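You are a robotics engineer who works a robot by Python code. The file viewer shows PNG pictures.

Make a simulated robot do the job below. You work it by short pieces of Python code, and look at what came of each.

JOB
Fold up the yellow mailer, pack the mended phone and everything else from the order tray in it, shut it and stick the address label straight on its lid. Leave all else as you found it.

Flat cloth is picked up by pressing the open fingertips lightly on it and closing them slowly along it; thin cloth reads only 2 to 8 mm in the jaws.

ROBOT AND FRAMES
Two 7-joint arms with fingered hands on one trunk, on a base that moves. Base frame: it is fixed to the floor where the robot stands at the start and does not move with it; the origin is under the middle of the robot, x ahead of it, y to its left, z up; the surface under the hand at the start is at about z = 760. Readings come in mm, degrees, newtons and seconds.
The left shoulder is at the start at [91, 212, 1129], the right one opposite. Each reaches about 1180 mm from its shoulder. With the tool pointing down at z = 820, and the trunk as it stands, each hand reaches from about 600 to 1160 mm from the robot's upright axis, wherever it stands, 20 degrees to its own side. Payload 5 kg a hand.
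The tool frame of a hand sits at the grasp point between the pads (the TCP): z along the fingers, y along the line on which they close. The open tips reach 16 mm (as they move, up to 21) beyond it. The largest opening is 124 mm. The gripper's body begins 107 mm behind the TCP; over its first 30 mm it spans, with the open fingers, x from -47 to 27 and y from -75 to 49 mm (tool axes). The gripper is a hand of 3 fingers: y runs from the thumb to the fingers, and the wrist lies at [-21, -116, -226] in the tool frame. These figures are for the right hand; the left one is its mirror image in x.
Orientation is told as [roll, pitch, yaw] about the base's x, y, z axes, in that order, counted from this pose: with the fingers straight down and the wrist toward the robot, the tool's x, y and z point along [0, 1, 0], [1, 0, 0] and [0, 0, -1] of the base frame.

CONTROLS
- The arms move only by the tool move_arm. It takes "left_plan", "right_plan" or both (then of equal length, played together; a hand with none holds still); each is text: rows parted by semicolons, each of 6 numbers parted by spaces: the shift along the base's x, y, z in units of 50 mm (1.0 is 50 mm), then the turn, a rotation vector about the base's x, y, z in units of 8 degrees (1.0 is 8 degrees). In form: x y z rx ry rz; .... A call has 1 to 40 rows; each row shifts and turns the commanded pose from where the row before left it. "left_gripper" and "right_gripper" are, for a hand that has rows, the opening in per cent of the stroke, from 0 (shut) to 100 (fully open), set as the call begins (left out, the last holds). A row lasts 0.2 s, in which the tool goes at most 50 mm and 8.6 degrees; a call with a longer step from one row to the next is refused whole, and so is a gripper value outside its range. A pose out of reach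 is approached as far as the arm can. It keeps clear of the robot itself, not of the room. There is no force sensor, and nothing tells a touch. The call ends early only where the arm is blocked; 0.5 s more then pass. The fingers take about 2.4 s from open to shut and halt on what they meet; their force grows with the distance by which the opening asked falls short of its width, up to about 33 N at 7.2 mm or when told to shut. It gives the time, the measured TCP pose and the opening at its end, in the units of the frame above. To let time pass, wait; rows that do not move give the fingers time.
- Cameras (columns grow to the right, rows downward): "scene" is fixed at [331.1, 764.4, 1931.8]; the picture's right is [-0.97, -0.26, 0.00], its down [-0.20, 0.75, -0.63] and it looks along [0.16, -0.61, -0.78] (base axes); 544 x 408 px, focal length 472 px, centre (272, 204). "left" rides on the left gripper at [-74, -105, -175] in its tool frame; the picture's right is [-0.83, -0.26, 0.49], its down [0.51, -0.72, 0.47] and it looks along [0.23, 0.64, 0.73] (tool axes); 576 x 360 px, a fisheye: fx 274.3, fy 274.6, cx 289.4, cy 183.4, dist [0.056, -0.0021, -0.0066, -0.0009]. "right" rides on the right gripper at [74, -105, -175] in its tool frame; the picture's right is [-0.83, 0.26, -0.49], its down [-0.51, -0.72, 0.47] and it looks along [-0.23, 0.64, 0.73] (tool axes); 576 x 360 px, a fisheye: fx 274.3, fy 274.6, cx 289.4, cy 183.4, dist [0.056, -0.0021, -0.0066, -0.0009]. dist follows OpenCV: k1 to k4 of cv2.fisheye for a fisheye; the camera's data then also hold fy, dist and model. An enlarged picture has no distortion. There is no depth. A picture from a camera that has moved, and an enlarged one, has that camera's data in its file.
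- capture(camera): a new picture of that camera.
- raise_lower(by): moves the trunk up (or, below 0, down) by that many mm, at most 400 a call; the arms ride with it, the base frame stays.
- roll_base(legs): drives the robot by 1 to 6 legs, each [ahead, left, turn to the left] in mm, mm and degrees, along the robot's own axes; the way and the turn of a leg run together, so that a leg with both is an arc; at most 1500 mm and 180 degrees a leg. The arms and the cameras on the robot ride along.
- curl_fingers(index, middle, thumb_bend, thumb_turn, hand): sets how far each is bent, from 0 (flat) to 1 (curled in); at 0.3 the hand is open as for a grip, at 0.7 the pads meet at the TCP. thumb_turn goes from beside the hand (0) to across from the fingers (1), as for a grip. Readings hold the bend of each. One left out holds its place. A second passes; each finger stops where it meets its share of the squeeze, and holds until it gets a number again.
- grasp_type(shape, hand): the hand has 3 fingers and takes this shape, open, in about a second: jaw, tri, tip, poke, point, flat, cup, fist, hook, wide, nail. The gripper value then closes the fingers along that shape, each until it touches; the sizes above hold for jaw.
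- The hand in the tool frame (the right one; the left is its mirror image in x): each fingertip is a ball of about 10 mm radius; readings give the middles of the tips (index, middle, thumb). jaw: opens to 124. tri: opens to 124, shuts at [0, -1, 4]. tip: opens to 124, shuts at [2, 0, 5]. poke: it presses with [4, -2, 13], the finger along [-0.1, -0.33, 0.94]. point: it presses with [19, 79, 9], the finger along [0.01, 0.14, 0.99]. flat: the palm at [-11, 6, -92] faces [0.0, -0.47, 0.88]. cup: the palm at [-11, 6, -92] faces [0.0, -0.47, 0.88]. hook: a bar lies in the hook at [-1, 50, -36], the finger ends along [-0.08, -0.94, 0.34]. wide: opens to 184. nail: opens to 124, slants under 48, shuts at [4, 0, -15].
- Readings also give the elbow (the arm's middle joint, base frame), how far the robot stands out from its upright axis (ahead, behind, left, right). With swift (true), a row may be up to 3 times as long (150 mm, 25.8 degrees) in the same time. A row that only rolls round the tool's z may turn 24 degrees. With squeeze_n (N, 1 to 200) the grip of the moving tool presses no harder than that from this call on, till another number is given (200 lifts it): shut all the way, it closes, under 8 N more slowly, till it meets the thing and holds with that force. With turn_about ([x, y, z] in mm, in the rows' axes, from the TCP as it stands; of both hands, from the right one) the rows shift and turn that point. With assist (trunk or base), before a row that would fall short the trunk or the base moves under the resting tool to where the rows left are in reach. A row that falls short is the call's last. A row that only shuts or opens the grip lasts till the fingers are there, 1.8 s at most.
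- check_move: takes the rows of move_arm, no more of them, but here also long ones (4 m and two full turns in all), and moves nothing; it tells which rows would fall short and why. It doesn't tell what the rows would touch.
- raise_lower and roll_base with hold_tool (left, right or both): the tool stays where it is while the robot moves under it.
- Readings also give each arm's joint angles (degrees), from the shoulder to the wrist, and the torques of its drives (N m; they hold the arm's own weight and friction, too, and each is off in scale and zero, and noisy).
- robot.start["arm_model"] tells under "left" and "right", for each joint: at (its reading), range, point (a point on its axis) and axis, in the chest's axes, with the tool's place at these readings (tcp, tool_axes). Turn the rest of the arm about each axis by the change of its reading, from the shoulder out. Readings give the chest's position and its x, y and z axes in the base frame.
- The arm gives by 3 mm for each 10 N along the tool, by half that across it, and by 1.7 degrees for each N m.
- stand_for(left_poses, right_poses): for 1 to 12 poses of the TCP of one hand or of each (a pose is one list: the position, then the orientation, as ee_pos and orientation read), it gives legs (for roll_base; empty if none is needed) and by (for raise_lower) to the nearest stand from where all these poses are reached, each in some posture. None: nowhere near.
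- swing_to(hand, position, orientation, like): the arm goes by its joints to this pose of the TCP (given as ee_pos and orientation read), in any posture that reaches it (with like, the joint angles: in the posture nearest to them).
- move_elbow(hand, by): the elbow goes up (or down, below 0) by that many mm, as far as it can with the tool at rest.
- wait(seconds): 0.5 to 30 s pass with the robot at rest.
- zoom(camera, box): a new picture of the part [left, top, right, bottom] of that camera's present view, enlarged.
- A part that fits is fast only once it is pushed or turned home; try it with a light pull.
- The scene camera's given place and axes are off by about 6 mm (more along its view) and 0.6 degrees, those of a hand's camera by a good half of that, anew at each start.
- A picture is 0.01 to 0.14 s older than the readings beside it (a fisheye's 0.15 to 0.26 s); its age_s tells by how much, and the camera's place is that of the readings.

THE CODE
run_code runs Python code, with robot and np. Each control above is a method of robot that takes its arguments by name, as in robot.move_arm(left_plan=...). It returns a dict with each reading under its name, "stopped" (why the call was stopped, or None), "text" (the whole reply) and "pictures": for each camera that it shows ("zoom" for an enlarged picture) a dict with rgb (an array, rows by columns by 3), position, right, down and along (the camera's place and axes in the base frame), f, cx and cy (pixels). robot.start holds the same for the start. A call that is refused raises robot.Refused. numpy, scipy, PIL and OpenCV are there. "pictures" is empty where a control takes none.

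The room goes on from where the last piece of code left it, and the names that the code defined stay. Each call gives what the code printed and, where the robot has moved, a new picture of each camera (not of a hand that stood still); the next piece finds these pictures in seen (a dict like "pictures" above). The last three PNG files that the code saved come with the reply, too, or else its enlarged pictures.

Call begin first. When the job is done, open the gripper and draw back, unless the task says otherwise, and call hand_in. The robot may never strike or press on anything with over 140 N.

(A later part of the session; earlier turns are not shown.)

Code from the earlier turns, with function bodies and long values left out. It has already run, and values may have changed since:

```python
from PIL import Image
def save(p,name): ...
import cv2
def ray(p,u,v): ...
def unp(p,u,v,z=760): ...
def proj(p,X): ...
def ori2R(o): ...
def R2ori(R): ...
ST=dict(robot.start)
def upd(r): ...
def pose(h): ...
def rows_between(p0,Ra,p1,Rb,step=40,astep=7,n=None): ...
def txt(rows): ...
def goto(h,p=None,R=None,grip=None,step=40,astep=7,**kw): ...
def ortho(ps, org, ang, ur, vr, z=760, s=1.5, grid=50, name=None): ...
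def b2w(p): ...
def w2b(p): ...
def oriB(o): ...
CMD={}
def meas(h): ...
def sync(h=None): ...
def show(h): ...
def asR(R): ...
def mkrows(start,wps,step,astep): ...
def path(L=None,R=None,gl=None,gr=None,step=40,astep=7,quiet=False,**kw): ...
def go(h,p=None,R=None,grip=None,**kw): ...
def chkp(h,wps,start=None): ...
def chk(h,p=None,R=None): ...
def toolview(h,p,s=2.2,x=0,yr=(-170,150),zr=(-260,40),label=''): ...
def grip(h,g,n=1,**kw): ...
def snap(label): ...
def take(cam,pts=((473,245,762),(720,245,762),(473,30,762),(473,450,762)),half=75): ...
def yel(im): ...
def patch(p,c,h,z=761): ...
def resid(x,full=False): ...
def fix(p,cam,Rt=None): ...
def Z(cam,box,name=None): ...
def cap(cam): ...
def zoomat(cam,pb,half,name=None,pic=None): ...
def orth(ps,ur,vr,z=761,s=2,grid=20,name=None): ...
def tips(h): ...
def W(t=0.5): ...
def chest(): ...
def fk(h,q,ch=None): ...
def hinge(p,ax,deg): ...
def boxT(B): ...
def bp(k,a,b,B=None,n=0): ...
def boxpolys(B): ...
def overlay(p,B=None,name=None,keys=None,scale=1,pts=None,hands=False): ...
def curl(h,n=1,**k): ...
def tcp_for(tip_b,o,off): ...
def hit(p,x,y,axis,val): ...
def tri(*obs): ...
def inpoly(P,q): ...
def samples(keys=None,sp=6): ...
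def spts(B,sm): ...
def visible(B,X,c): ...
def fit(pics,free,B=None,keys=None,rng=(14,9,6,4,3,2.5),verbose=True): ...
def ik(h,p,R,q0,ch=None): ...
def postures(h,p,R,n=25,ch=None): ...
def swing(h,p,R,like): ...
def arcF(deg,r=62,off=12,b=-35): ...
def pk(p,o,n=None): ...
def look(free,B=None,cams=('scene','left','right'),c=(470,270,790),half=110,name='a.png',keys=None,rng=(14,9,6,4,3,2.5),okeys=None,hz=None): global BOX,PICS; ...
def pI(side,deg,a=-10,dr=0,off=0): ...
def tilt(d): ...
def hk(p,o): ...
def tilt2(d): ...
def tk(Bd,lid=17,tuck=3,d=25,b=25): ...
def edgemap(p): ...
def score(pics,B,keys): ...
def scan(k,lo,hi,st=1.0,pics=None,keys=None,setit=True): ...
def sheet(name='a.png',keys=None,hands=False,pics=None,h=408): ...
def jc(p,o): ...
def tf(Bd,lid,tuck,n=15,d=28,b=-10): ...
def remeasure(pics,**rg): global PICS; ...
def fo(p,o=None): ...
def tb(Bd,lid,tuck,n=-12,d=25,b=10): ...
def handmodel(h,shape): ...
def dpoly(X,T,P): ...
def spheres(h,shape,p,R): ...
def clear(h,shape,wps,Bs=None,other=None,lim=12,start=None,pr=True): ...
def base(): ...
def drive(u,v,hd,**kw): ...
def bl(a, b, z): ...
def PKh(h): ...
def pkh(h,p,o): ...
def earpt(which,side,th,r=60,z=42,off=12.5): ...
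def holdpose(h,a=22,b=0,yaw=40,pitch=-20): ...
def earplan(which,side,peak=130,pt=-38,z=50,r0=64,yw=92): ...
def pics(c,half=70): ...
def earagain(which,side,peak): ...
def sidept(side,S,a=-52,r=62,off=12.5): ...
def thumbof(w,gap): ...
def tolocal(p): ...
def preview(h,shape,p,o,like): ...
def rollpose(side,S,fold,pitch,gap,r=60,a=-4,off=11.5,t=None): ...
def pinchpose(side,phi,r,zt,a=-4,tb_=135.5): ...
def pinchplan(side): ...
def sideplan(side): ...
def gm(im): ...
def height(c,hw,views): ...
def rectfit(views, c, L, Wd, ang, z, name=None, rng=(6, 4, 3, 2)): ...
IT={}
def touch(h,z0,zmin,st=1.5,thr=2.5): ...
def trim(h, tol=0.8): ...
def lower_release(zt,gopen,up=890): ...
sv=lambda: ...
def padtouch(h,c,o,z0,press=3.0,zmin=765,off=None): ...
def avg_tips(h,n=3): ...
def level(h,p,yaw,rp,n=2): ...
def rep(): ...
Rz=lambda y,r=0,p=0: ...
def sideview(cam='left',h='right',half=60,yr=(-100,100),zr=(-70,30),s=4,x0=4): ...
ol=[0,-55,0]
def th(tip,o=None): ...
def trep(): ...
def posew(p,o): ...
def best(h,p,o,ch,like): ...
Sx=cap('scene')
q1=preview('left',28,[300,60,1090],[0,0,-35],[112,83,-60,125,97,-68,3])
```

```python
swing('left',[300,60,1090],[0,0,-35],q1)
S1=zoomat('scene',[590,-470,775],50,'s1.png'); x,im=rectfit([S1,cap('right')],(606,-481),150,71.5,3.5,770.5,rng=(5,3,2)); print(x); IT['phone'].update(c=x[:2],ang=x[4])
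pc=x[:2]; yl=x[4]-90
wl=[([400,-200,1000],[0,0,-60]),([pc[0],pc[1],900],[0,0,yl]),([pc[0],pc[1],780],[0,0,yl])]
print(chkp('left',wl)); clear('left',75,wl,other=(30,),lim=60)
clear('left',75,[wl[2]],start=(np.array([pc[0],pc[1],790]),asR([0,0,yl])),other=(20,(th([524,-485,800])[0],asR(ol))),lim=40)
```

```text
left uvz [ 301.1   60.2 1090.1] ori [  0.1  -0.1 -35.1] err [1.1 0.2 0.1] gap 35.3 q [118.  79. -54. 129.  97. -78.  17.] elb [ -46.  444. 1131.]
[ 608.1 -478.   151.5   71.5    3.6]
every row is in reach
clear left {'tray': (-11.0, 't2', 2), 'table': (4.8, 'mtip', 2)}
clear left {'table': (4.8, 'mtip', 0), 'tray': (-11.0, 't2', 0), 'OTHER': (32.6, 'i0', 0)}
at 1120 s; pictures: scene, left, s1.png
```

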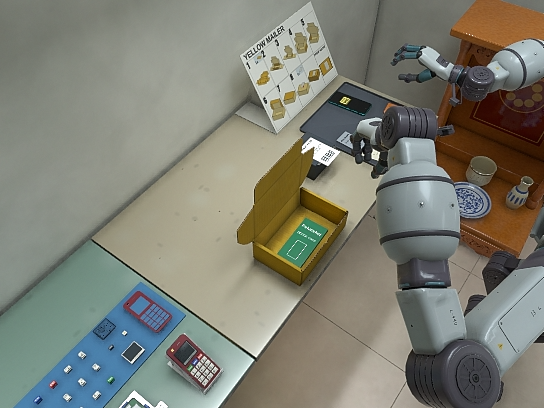

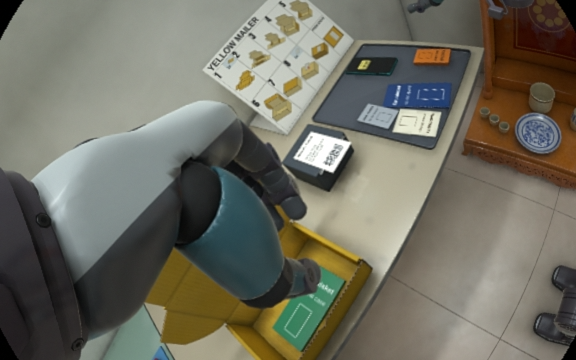

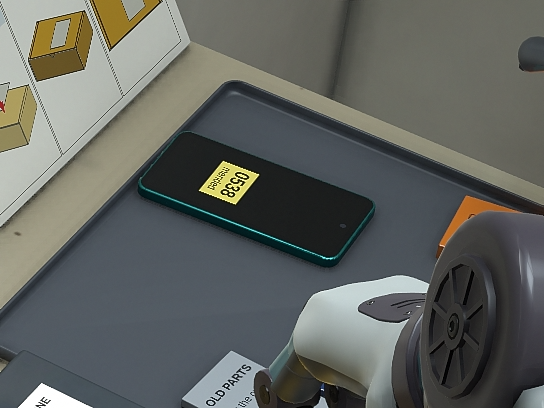

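```python
pc=np.array([607.5,-478]); ol_=Rz(yl,0,0)
path(L=[([400,-200,1000],[0,0,-60]),([pc[0],pc[1],900],[0,0,yl]),([pc[0],pc[1],800],[0,0,yl])],gl=70,step=35); trim('left')
RL=level('left',[pc[0],pc[1],788],yl,[0,0],n=1)
e0=meas('left')[0][2]-788
go('left',[pc[0],pc[1],776-e0],RL,step=2); W(); show('left'); print(tips('left'))
wps=[th([480,-488,850]),th([512,-484,800]),th([514,-484,780])]
clear('right',30,wps,other=(70,),lim=40)
path(R=wps,step=20,gr=22); W(1); TH=np.array(ST['right_fingertips'][2]); print(TH); path(R=[th([515,-484,779])]); trim('right'); trep()
S1=zoomat('scene',[575,-470,775],55,'s1.png')
```

```text
left uvz [ 607.6 -480.6  799.9] ori [ -0.1   0.2 -86.5] err [ 0.1 -2.6 -0.1] gap 88.5 q [110.  -2. -74.  47.  94. -64. -45.] elb [ 295.  -66. 1023.]
tips z [784.3 784.5 785.4] rp [0. 0.]
tips z [783.9 784.2 784.1] rp [ 0.  -0.5]
left uvz [ 606.9 -478.   779.6] ori [  0.3  -0.5 -86.4] err [-0.6 -0.   3.9] gap 88.1 q [109.  -1. -76.  48.  95. -62. -46.] elb [ 293.  -60. 1011.]
left uvz [ 607.  -478.1  779.5] ori [  0.3  -0.5 -86.4] err [-0.5 -0.1  3.8] gap 88.1 q [109.  -1. -76.  48.  95. -62. -46.] elb [ 293.  -60. 1011.]
[[ 600.9 -530.9  775.3]
 [ 625.5 -530.3  775.6]
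 [ 602.9 -424.4  775.4]]
clear right {'tray': (-11.6, 't2', 2), 'table': (12.3, 'ttip', 2), 'OTHER': (36.4, 'mtip', 2)}
right uvz [ 526.  -485.4  809.4] ori [ -0.3 -54.9   0.3] err [-1.9 -1.8  2.8] gap 28.2 q [ 86.  63. -84. 118. -40. -61. 109.] elb [  31. -853.  979.]
[ -0.2 -25.1   3. ]
right uvz [ 525.9 -484.6  803.2] ori [ -0.2 -54.8   0.3] err [-1.  -0.8  1.9] gap 28.2 q [ 86.  63. -84. 118. -41. -61. 109.] elb [  29. -847.  976.]
cmd tip [ 515. -484.  779.] tip [ 514.5 -483.9  779.1] off [-0.2, -25.1, 3.0] tcp err [-0.4  0.2  0. ]
at 1142 s; pictures: scene, right, left, s1.png
```

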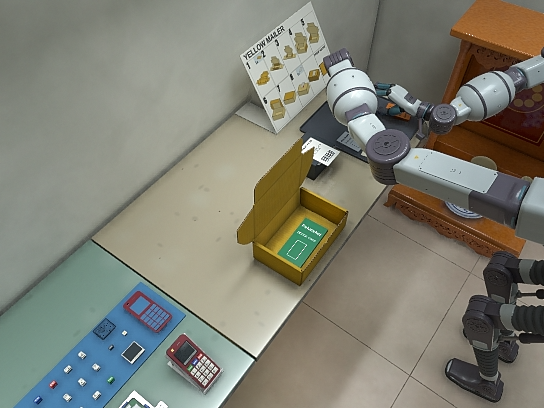

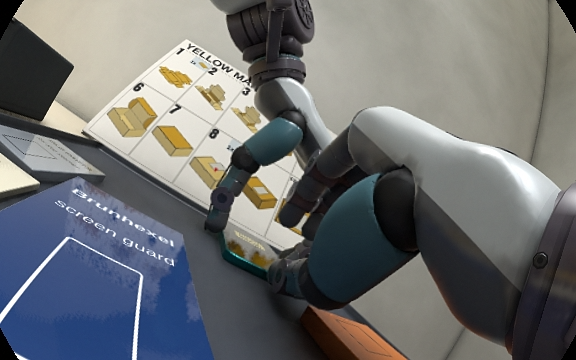

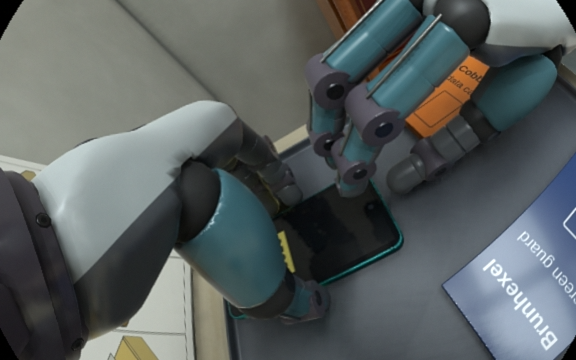

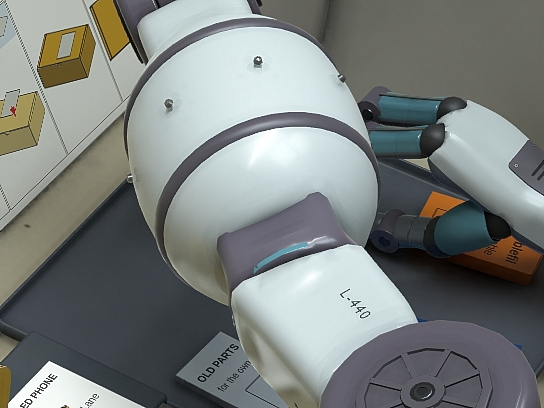

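```python
path(R=[th([516,-483,773.5])],step=2,quiet=True); W(); trep()
ims=[]
for u in (523,526,529,532):
    path(R=[th([u,-483,773.5])],step=2,quiet=True); W(); trep(); print('   left',meas('left')[0], ST['right_joint torques'])
    ims.append(cv2.resize(Z('left',[330,130,480,280])['rgb'],(450,450)))
Image.fromarray(np.hstack(ims)).save('o.png')
```

```text
cmd tip [ 516.  -483.   773.5] tip [ 515.1 -482.5  775.1] off [0.1, -24.2, 2.2] tcp err [-0.7  0.3  0.3]
cmd tip [ 523.  -483.   773.5] tip [ 523.6 -481.6  775.4] off [0.1, -24.9, 3.9] tcp err [-0.2  1.1  2.2]
   left [ 605.9 -478.2  779.8] [25.29, 14.18, 14.09, 6.74, -1.23, -0.8, 0.18]
cmd tip [ 526.  -483.   773.5] tip [ 525.2 -482.8  774.3] off [0.0, -26.1, 4.3] tcp err [-1.1 -0.   2.3]
   left [ 605.3 -478.   779.8] [25.96, 12.94, 16.09, 4.88, -1.27, -1.1, 0.14]
cmd tip [ 529.  -483.   773.5] tip [ 526.4 -482.2  775.1] off [0.2, -25.1, 4.5] tcp err [-3.6  0.5  2.3]
   left [ 605.7 -478.   779.8] [27.97, 13.83, 15.22, 3.87, -1.39, -1.15, -0.02]
cmd tip [ 532.  -483.   773.5] tip [ 531.  -483.6  774.7] off [0.4, -23.7, 4.2] tcp err [-2.5 -1.2  0.6]
   left [ 605.7 -478.   779.8] [27.59, 12.87, 15.97, 4.4, -1.42, -1.04, 0.13]
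at 1149 s; pictures: scene, right, o.png
```

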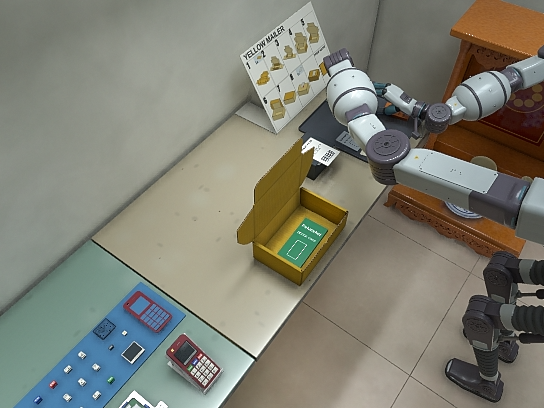

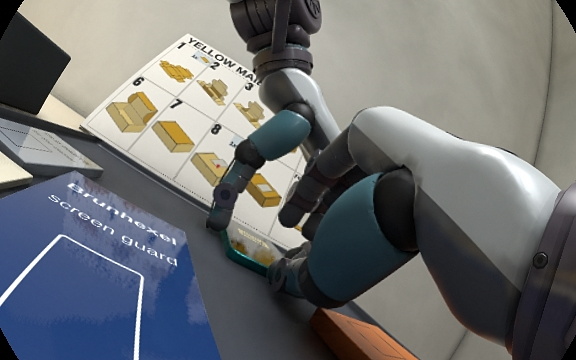

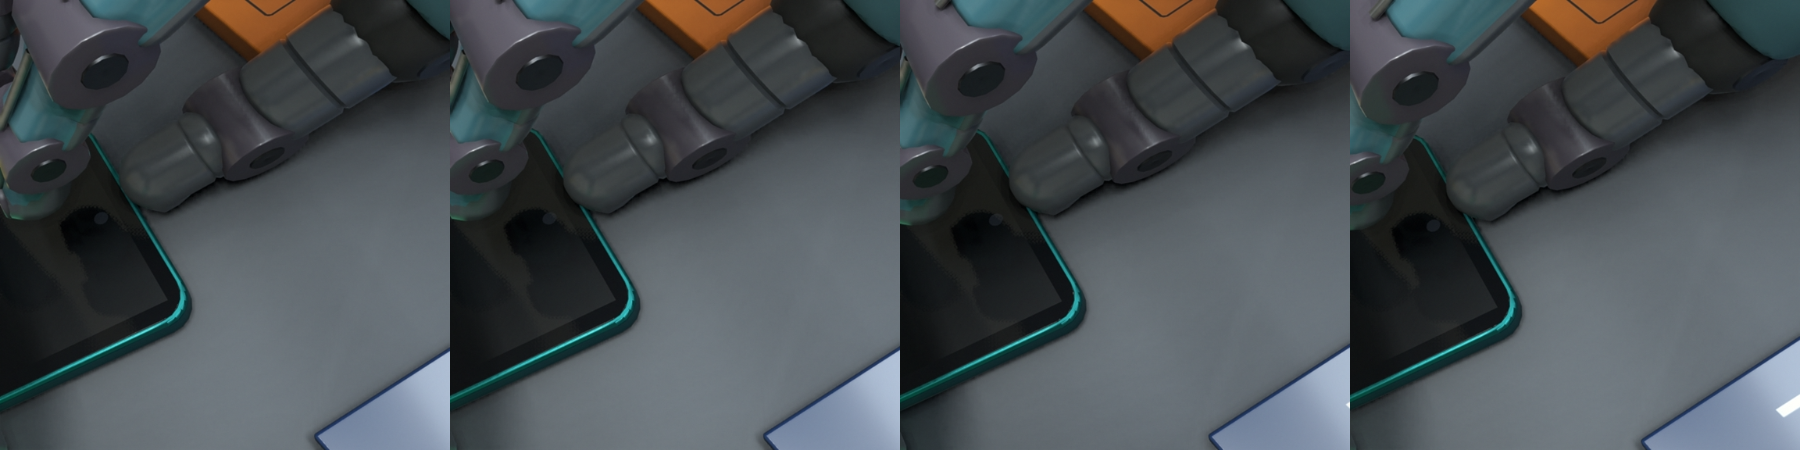

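```python
go('left',CMD['left'][0]+[0,0,-3],RL,step=2,quiet=True); W()
ims=[]
for u,z in ((533.5,775),(534.5,778),(535.5,782),(536.5,787)):
    path(R=[th([u,-483,z])],step=2,quiet=True); W(); trep(); print('   left',meas('left')[0], ST['right_joint torques'])
    ims.append(cv2.resize(Z('right',[190,190,320,320])['rgb'],(450,450)))
Image.fromarray(np.hstack(ims)).save('o.png')
```

```text
cmd tip [ 533.5 -483.   775. ] tip [ 531.3 -483.1  774.9] off [-0.1, -24.8, 4.4] tcp err [-3.2 -0.1  0.3]
   left [ 605.2 -477.5  779.7] [29.74, 13.94, 16.77, 4.26, -1.53, -1.36, 0.03]
cmd tip [ 534.5 -483.   778. ] tip [ 531.3 -481.7  776.3] off [0.0, -26.2, 3.3] tcp err [-2.5  1.2 -0.8]
   left [ 605.9 -476.6  780.4] [30.53, 13.57, 17.96, 3.72, -2.14, -1.49, 0.21]
cmd tip [ 535.5 -483.   782. ] tip [ 532.3 -482.8  779.4] off [0.5, -25.1, 3.8] tcp err [-3.5 -0.4 -2.3]
   left [ 606.  -476.7  780.4] [31.77, 14.48, 19.38, 4.22, -2.34, -1.59, 0.12]
cmd tip [ 536.5 -483.   787. ] tip [ 535.2 -482.3  787.5] off [-0.2, -23.1, 3.0] tcp err [-2.1  0.8 -1.3]
   left [ 605.5 -476.3  779.8] [31.51, 12.86, 18.97, 4.7, -2.37, -1.46, 0.27]
at 1155 s; pictures: scene, right, o.png
```

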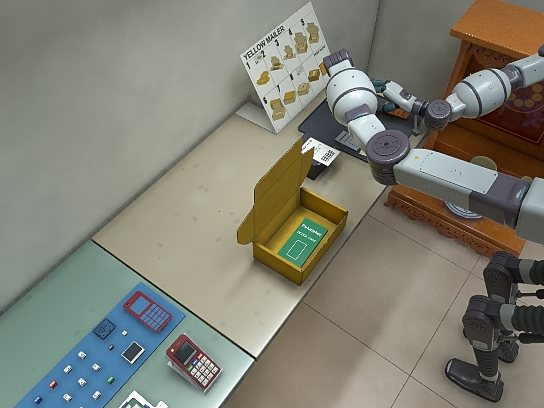

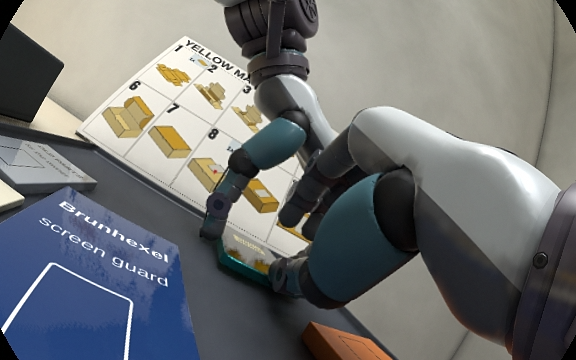

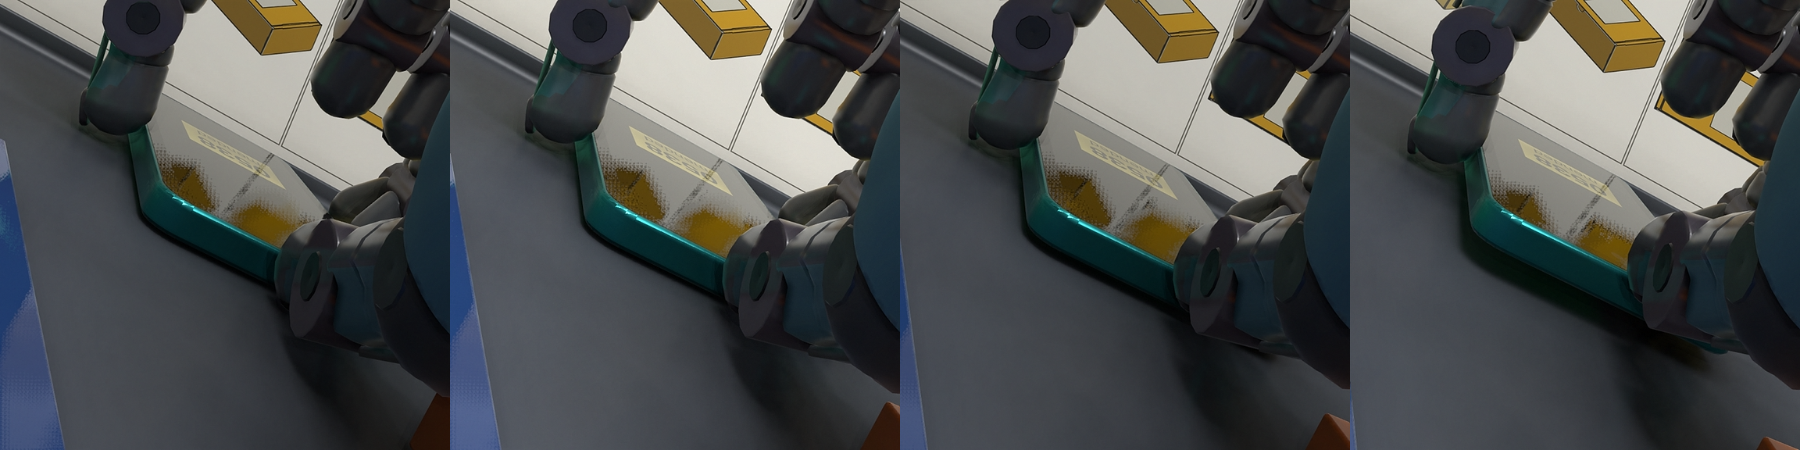

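```python
ims=[]
for u,z in ((537.5,792),(539,798)):
    path(R=[th([u,-483,z])],step=2,quiet=True); trep()
    ims.append(cv2.resize(Z('right',[190,190,320,320])['rgb'],(450,450)))
ims.append(cv2.resize(Z('left',[230,130,430,330])['rgb'],(450,450)))
Image.fromarray(np.hstack(ims)).save('o.png')
```

```text
cmd tip [ 537.5 -483.   792. ] tip [ 538.9 -484.   793.9] off [-0.2, -23.1, 3.0] tcp err [ 0.4 -1.   0.2]
cmd tip [ 539. -483.  798.] tip [ 539.5 -482.3  801. ] off [-0.2, -23.1, 3.0] tcp err [-0.6  0.7  1.3]
at 1158 s; pictures: scene, right, left, o.png
```

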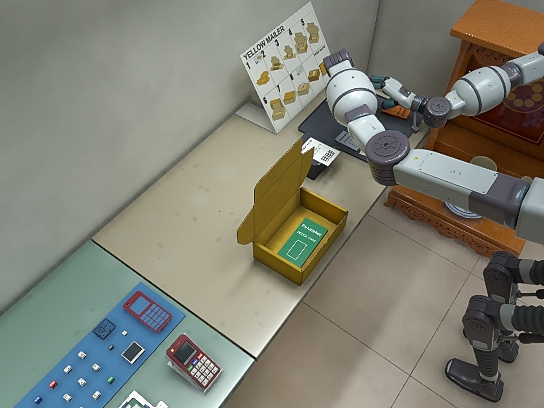

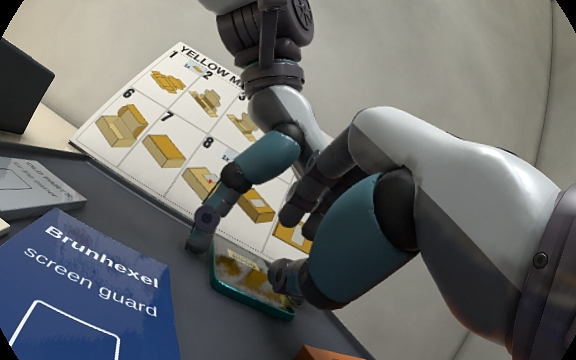

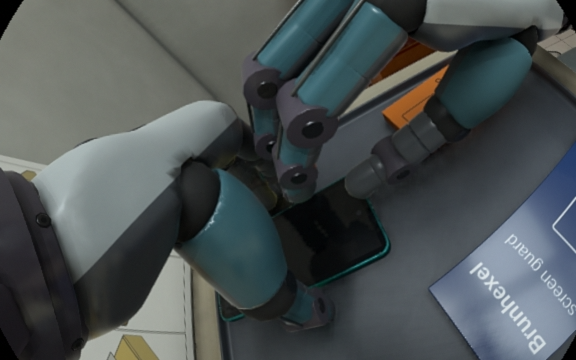

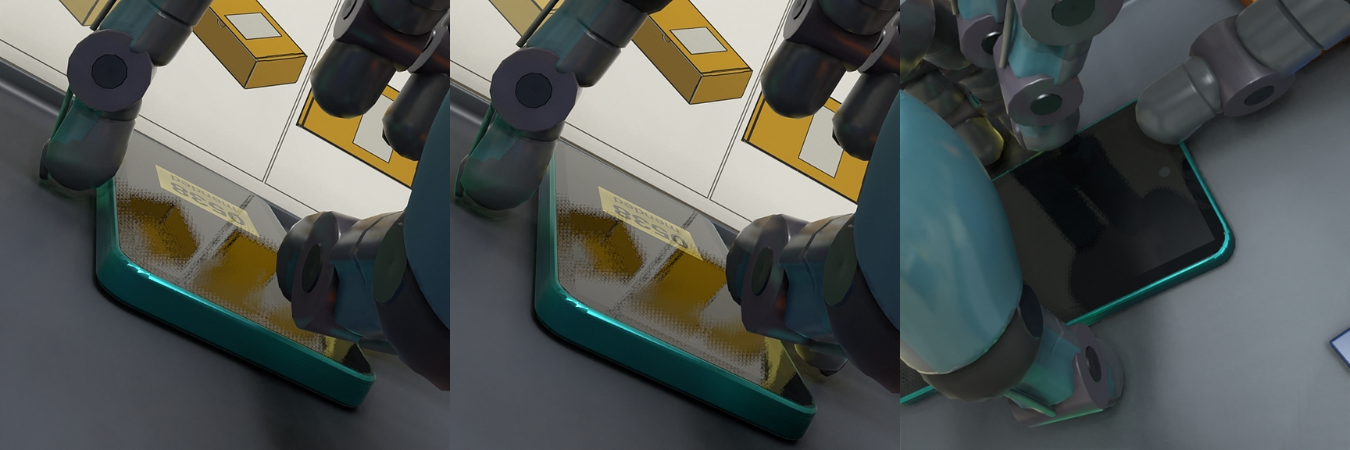

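```python
T0=[]
for i in range(4): W(); T0.append(ST['right_joint torques'])
T0=np.array(T0); print(T0)
q=np.array(ST['right_joint angles']); P,R,pts,axs=fk('right',q); tip=tips('right')[2]
J=np.array([np.cross(axs[i],(tip-pts[i])/1000) for i in range(7)])
for name,t in (('523',[25.29,14.18,14.09,6.74,-1.23,-0.8,0.18]),('529',[27.97,13.83,15.22,3.87,-1.39,-1.15,-0.02]),('532',[27.59,12.87,15.97,4.4,-1.42,-1.04,0.13]),('775',[29.74,13.94,16.77,4.26,-1.53,-1.36,0.03]),('778',[30.53,13.57,17.96,3.72,-2.14,-1.49,0.21]),('782',[31.77,14.48,19.38,4.22,-2.34,-1.59,0.12]),('787',[31.51,12.86,18.97,4.7,-2.37,-1.46,0.27])):
    d=np.array(t)-T0.mean(0); w=np.array([1,1,1,1.5,4,4,4]); F=np.linalg.lstsq(J*w[:,None],d*w,rcond=None)[0]; print(name,F,(J@F-d).round(2))
```

```text
[[27.4 13.4 15.7  6.3 -1.6 -0.9  0.2]
 [28.6 12.2 15.6  5.9 -1.6 -0.9  0.2]
 [27.8 13.3 16.2  6.1 -1.6 -1.   0.2]
 [28.7 12.4 15.2  7.1 -1.6 -1.1  0.3]]
523 [-4.2 -0.9 -1.4] [ 0.5 -0.5 -0.4  0.1  0.1 -0.1 -0.1]
529 [ 4.3 -1.2 -2.3] [-0.1 -0.3  0.3  0.1  0.1 -0.1  0.1]
532 [ 4.3 -0.3 -2.1] [ 0.5 -0.  -0.4  0.   0.1 -0.   0. ]
775 [ 4.5 -1.4 -0.4] [-0.5 -0.2 -0.1 -0.1 -0.1 -0.1  0.1]
778 [ 6.9 -1.1  0.8] [ 0.4 -0.2  0.1  0.1  0.2 -0.  -0.1]
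782 [ 5.9 -1.6  2.7] [ 0.2 -0.6 -0.3  0.1  0.1 -0.2  0.1]
787 [ 6.3 -0.3  2.5] [ 0.4  0.  -0.1  0.1  0.1 -0.  -0. ]
at 1160 s; pictures: scene
```

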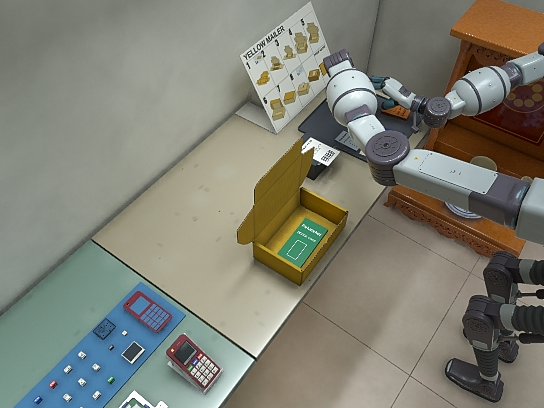

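```python
path(R=[th([522,-483,800])],step=5,quiet=True)
go('left',[612,-478,835],RL,step=10,quiet=True); W()
pl=cap('left'); pr=cap('right')
im=orth([pl,pr],(500,740),(-580,-380),z=771,s=3,grid=20,name='o.png')
x,im=rectfit([pl],(619,-479),150,71.5,3,771,rng=(5,3,2)); print(x)
```

```text
[ 618.5 -473.   148.9   71.8    2.5]
at 1163 s; pictures: scene, right, left, o.png
```

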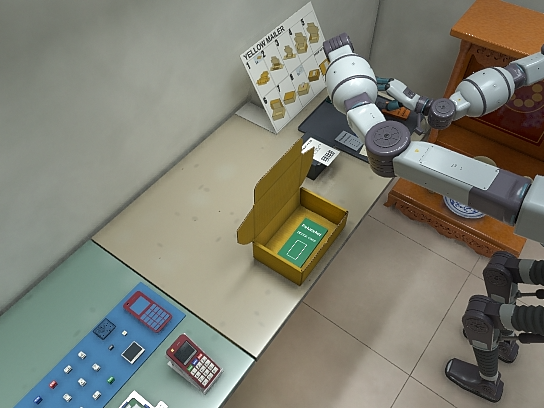

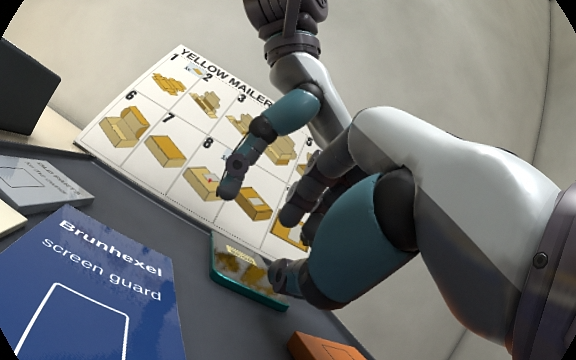

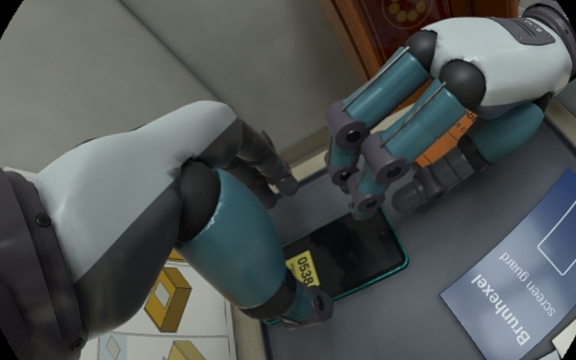

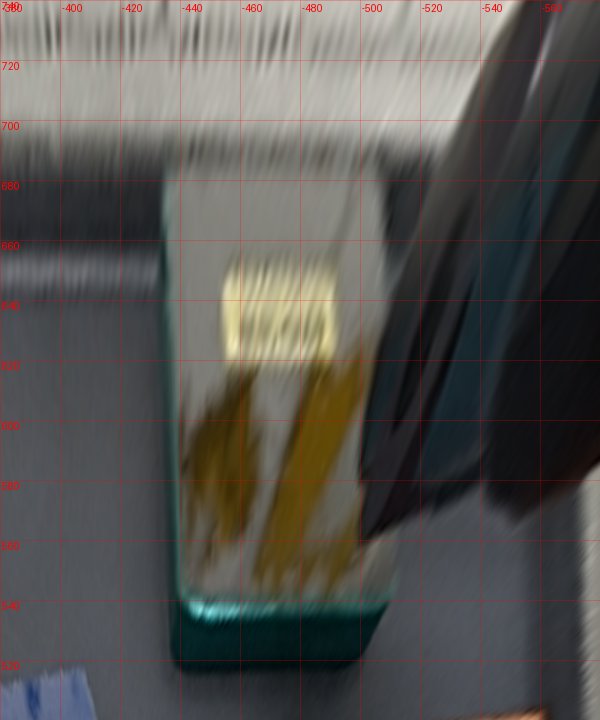

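```python
pc=np.array([619.5,-472.]); yl=2.5-90; RL=Rz(yl,0,-0.5)
go('left',[pc[0],pc[1],790],RL,grip=72,step=10,quiet=True); trim('left')
go('left',[pc[0],pc[1],773],RL,step=3); W()
path(R=[th([526,-476,785]),th([526,-476,773.8])],step=4,quiet=True); trim('right'); trep()
path(R=[th([540,-476,773.8])],step=3,quiet=True); trep()
p0=Z('right',[190,190,320,320])
path(R=[th([542,-476,777]),th([544,-476,783]),th([546,-476,789])],step=8,quiet=True); trep()
p1=Z('right',[190,190,320,320])
Image.fromarray(np.hstack([p0['rgb'],p1['rgb']])).save('o.png')
```

```text
left uvz [ 620.8 -472.8  778.9] ori [  0.1  -0.6 -87.6] err [ 1.3 -0.8  5.9] gap 89.6 q [112.  -3. -82.  42. 104. -61. -52.] elb [ 296.  -75. 1034.]
cmd tip [ 526.  -476.   773.8] tip [ 525.2 -476.6  774.4] off [-0.3, -25.0, 3.0] tcp err [-0.8 -0.5  0.5]
cmd tip [ 540.  -476.   773.8] tip [ 538.4 -476.1  774.7] off [-0.4, -26.4, 5.4] tcp err [-2.6  0.2  3.2]
cmd tip [ 546. -476.  789.] tip [ 541.8 -474.8  785.5] off [0.8, -28.1, 3.9] tcp err [-2.9  0.3 -0.7]
at 1175 s; pictures: scene, right, left, o.png
```

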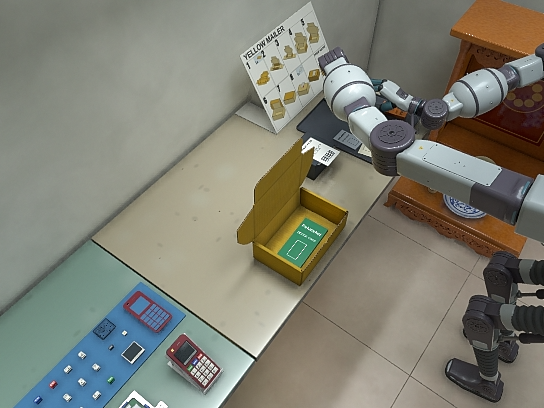

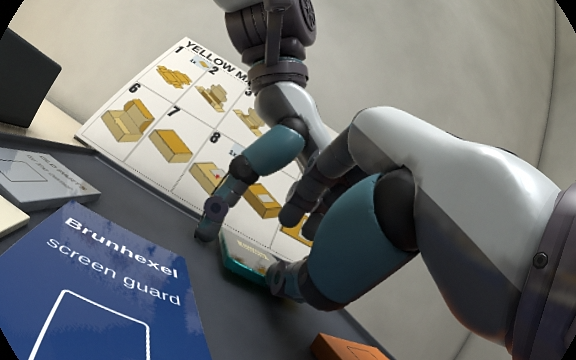

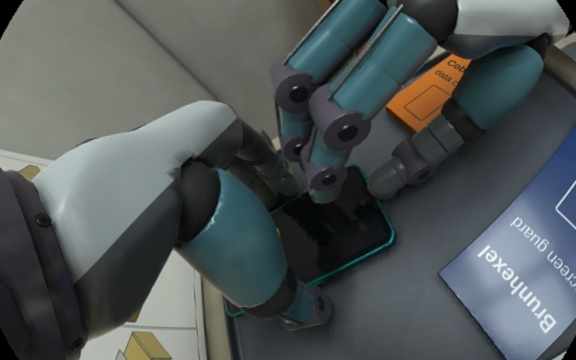

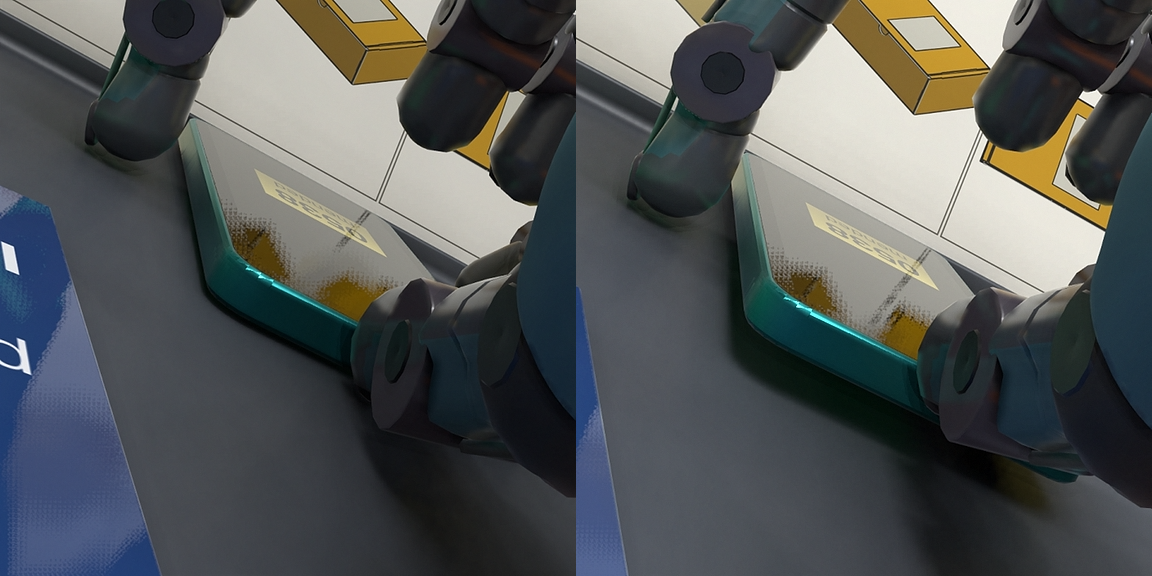

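```python
def lrep(): print('L',meas('left')[0],ST['left_finger_gap'],tips('left')[:,2],np.array(ST['left_fingertips'])[:,1])
grip('left',0,1,squeeze_n=25); lrep()
go('left',[pc[0]+1,pc[1],779.5],RL,step=3,quiet=True); lrep(); W(); lrep(); trep()
p0=Z('right',[190,190,320,320],'o.png')
```

```text
L [ 620.5 -474.1  778.9] 81.6 [773.8 775.5 775.4] [ 47.4  49.8 -55. ]
L [ 619.8 -473.3  779.7] 70.8 [774.6 775.3 775.9] [ 45.2  46.5 -45. ]
L [ 620.1 -473.6  779.8] 66.9 [775.6 775.8 776.5] [ 43.2  44.8 -44.9]
cmd tip [ 546. -476.  789.] tip [ 545.8 -477.2  790.9] off [-0.4, -23.8, 2.6] tcp err [-0.4 -0.9  0.5]
at 1178 s; pictures: scene, left, o.png
```

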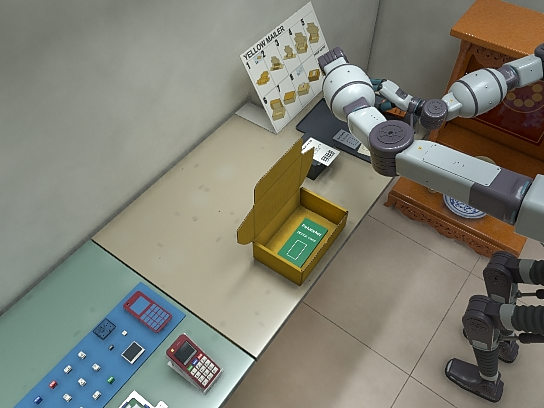

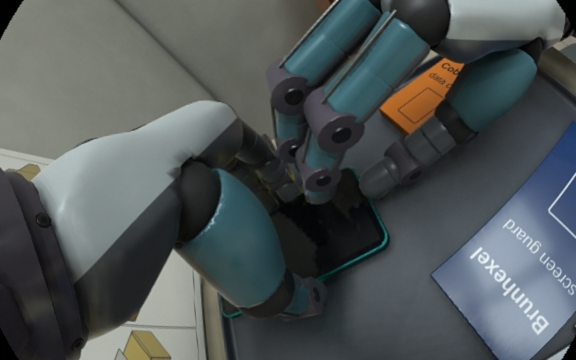

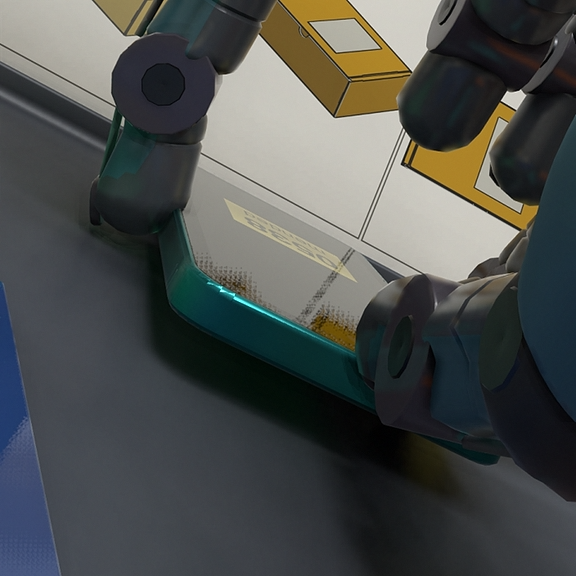

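```python
W(); lrep()
path(R=[th([530,-477,791])],step=4,quiet=True); W(); lrep(); p0=Z('right',[190,190,320,320])
go('left',[pc[0]-3,pc[1]-1,789],RL,step=3,quiet=True); W(1); lrep(); p1=Z('right',[190,190,320,320]); W(2); lrep(); p2=Z('right',[190,190,320,320])
Image.fromarray(np.hstack([p0['rgb'],p1['rgb'],p2['rgb']])).save('o.png')
```

```text
L [ 619.7 -473.6  779.7] 65.8 [775.4 775.6 776.5] [ 43.2  44.8 -44.9]
L [ 619.9 -473.5  779.8] 65.6 [775.  774.9 775.3] [ 44.9  44.2 -44.4]
L [ 618.4 -473.9  789.5] 65.5 [784.9 784.7 785.4] [ 44.9  44.2 -43.9]
L [ 618.4 -473.9  789.4] 65.3 [784.8 784.6 786.3] [ 44.9  45.1 -44. ]
at 1185 s; pictures: scene, right, left, o.png
```

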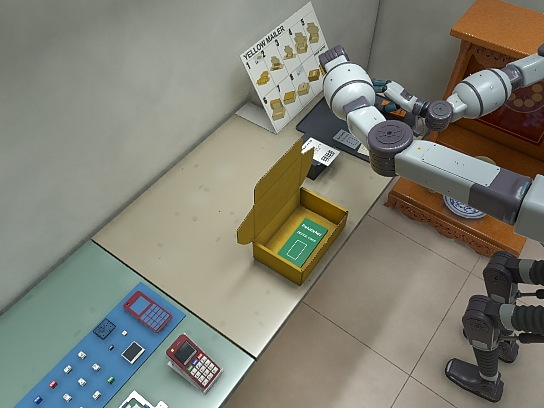

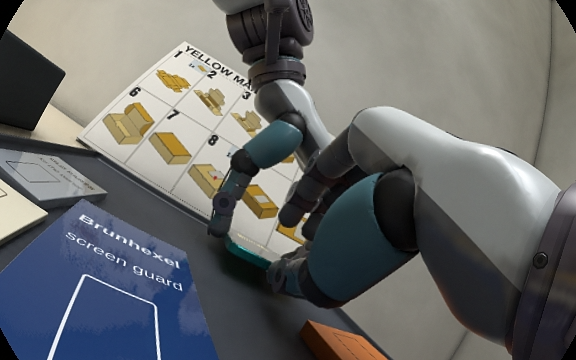

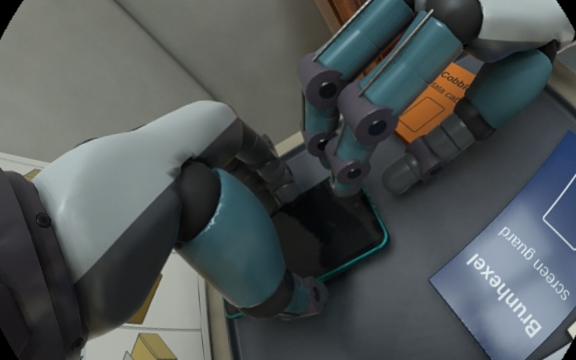

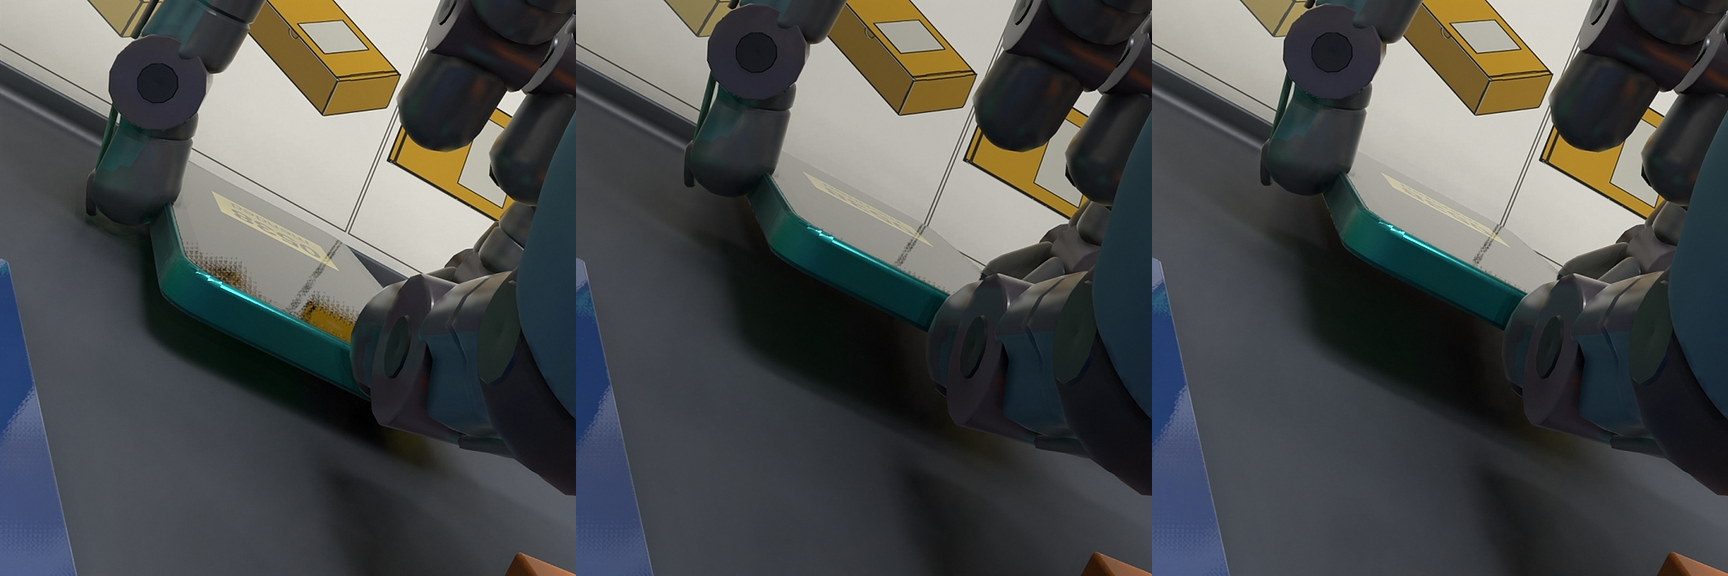

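```python
path(R=[th([500,-490,800]),th([440,-560,870])],step=20,quiet=True)
go('left',[600,-470,815],RL,step=4,quiet=True); W(1); lrep()
pr=cap('right'); z1=zoomat('right',[600,-470,812],75,'r.png',pic=pr); pl=cap('left'); z2=zoomat('left',[580,-470,812],110,'l.png',pic=pl)
```

```text
L [ 600.1 -470.3  813.9] 65.4 [809.4 809.2 809.8] [ 43.7  45.1 -43.4]
at 1190 s; pictures: scene, right, left, r.png, l.png
```

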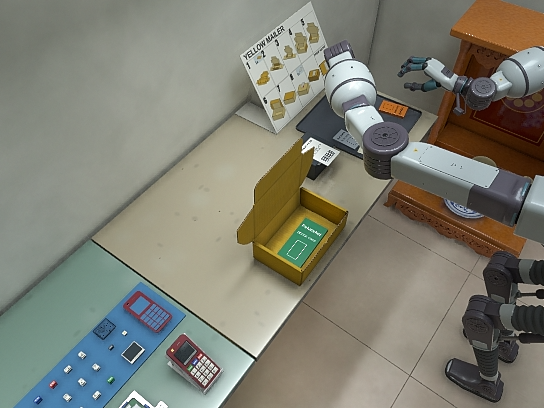

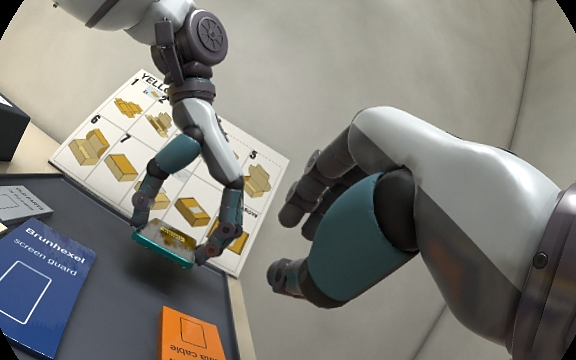

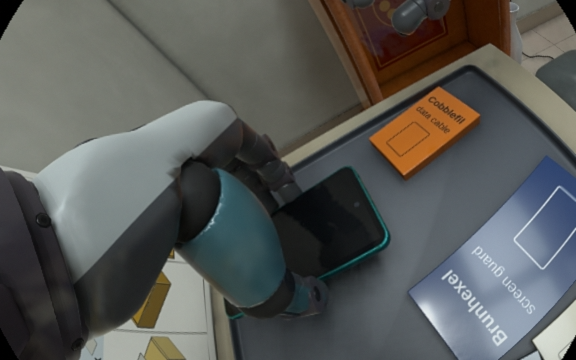

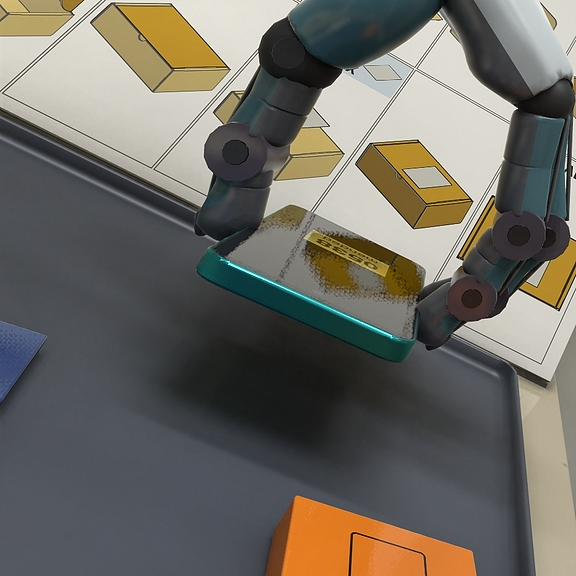

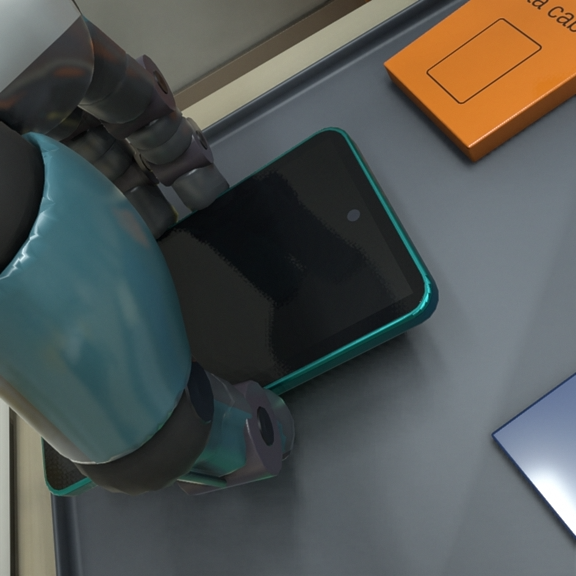

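```python
A_=tri((z1,210,249),(z2,430,286)); B_=tri((z1,413,342),(z2,340,130)); C_=tri((z1,294,206),(z2,53,489))
P,R=meas('left')
for X,e in (A_,B_,C_): print(X,e,'tool',R.T@(X-P))
ctr=bl(-7,0,0); print(ctr)
wl=[([470,-400,850],Rz(-70)),([400,-200,870],Rz(-35)),([395,-20,900],Rz(-5)),([405,150,900],Rz(-0.5)),([ctr[0],ctr[1],880],Rz(-0.5)),([ctr[0],ctr[1],792],Rz(-0.5))]
print(chkp('left',wl)); clear('left',57,wl,other=(22,),lim=40)
```

```text
[ 536.4 -438.2  814.1] [1.3 1.3] tool [-62.2 -34.8  -0.4]
[ 539.6 -506.9  812.8] [1.7 1.7] tool [-62.   34.    1.6]
[ 687.6 -433.7  799.3] [0.4 0.4] tool [ 89.1 -32.8  14.2]
[417.7 152.7 760. ]
every row is in reach
clear left {'tray': (12.5, 'mtip', 0), 'label': (36.6, 'mtip', 2), 'wR': (29.9, 'm1', 3), 'lid': (12.2, 'm1', 4), 'tuck': (24.6, 'palm', 4), 'F': (12.4, 't2', 5), 'B': (13.4, 'm1', 5), 'floor': (14.7, 'mtip', 5), 'table': (16.9, 'mtip', 5)}
at 1190 s; pictures: scene
```

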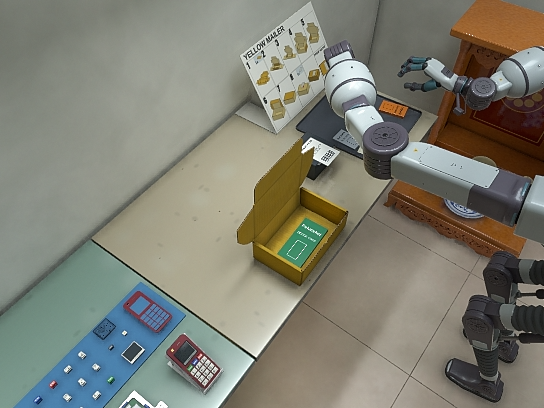

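```python
ctr=bl(-9,-10,0); RP=Rz(-0.5,5.5,0)
wl=[([500,-420,840],Rz(-75,3,0)),([400,-240,850],Rz(-35,5.5,0)),([395,-90,885],Rz(-5,5.5,0))]
path(L=wl,step=18,astep=4,quiet=True); lrep()
assert ST['left_finger_gap']>62
path(L=[([398,60,888],RP),([405,ctr[1],888],RP),([ctr[0],ctr[1],860],RP),([ctr[0],ctr[1],815],RP)],step=15,quiet=True); trim('left'); lrep()
S1=zoomat('scene',[420,152,800],60,'s1.png'); pl=cap('left')
im=orth([pl],(330,520),(20,285),z=773,s=3,grid=20,name='o.png')
```

```text
L [393.9 -87.6 885. ] 65.1 [878.2 881.3 881.5] [ 43.6  43.3 -43.4]
L [415.6 143.2 815.6] 65.3 [809.  812.8 811.9] [ 43.6  43.5 -43.4]
at 1203 s; pictures: scene, left, s1.png, o.png
```

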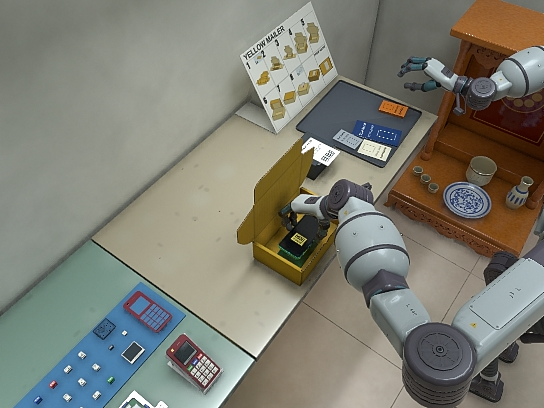

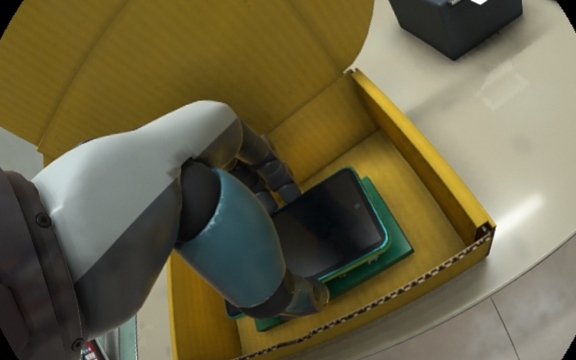

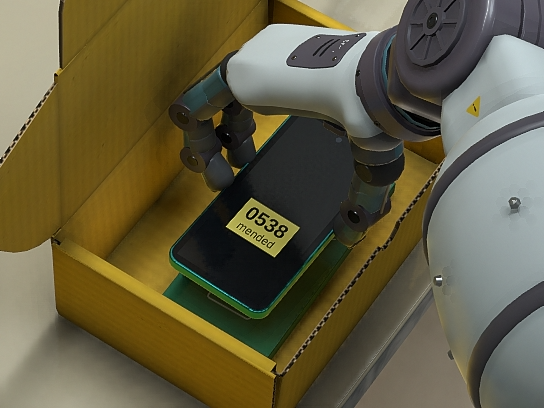

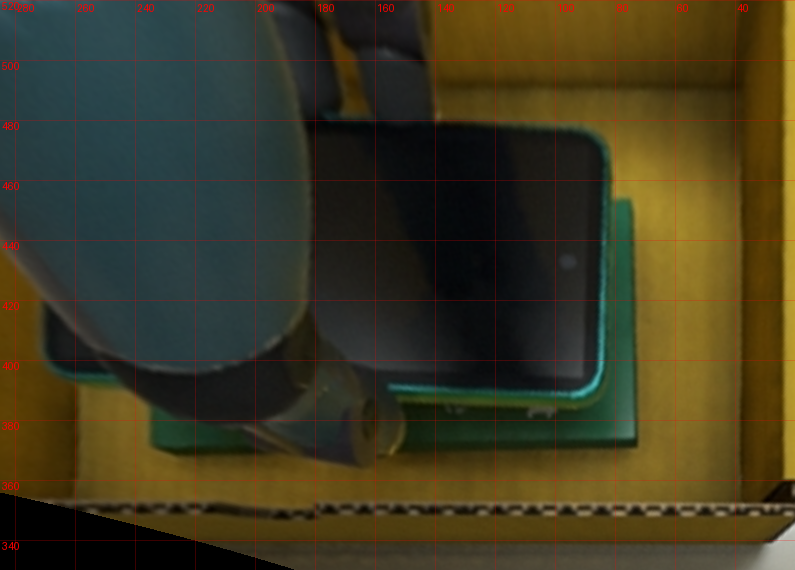

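```python
go('left',[415.5,143,794],RP,step=5,quiet=True); W(); lrep()
go('left',[415.5,143,787.5],RP,step=2,quiet=True); W(); lrep()
grip('left',63,3); W(); lrep()
go('left',[415.5,143,880],RP,step=12,quiet=True)
go('left',[390,143,930],Rz(-10),step=25,quiet=True); W()
S1=zoomat('scene',[420,152,800],60,'s1.png'); pl=cap('left')
im=orth([pl],(330,520),(20,285),z=781,s=3,grid=20,name='o.png')
S2=zoomat('scene',[515,-410,765],75); im=orth([S2],(320,730),(-600,-200),z=766,s=2,grid=20,name='t.png')
```

```text
L [416.2 143.8 793.6] 65.2 [787.  790.8 789.9] [ 43.6  43.5 -43.4]
L [414.4 144.  787.3] 64.9 [780.7 783.5 784.6] [ 43.6  44.5 -44.1]
L [415.4 143.4 785.6] 79.5 [780.  782.1 781.6] [ 49.4  49.6 -50.9]
at 1212 s; pictures: scene, left, s1.png, o.png, t.png
```

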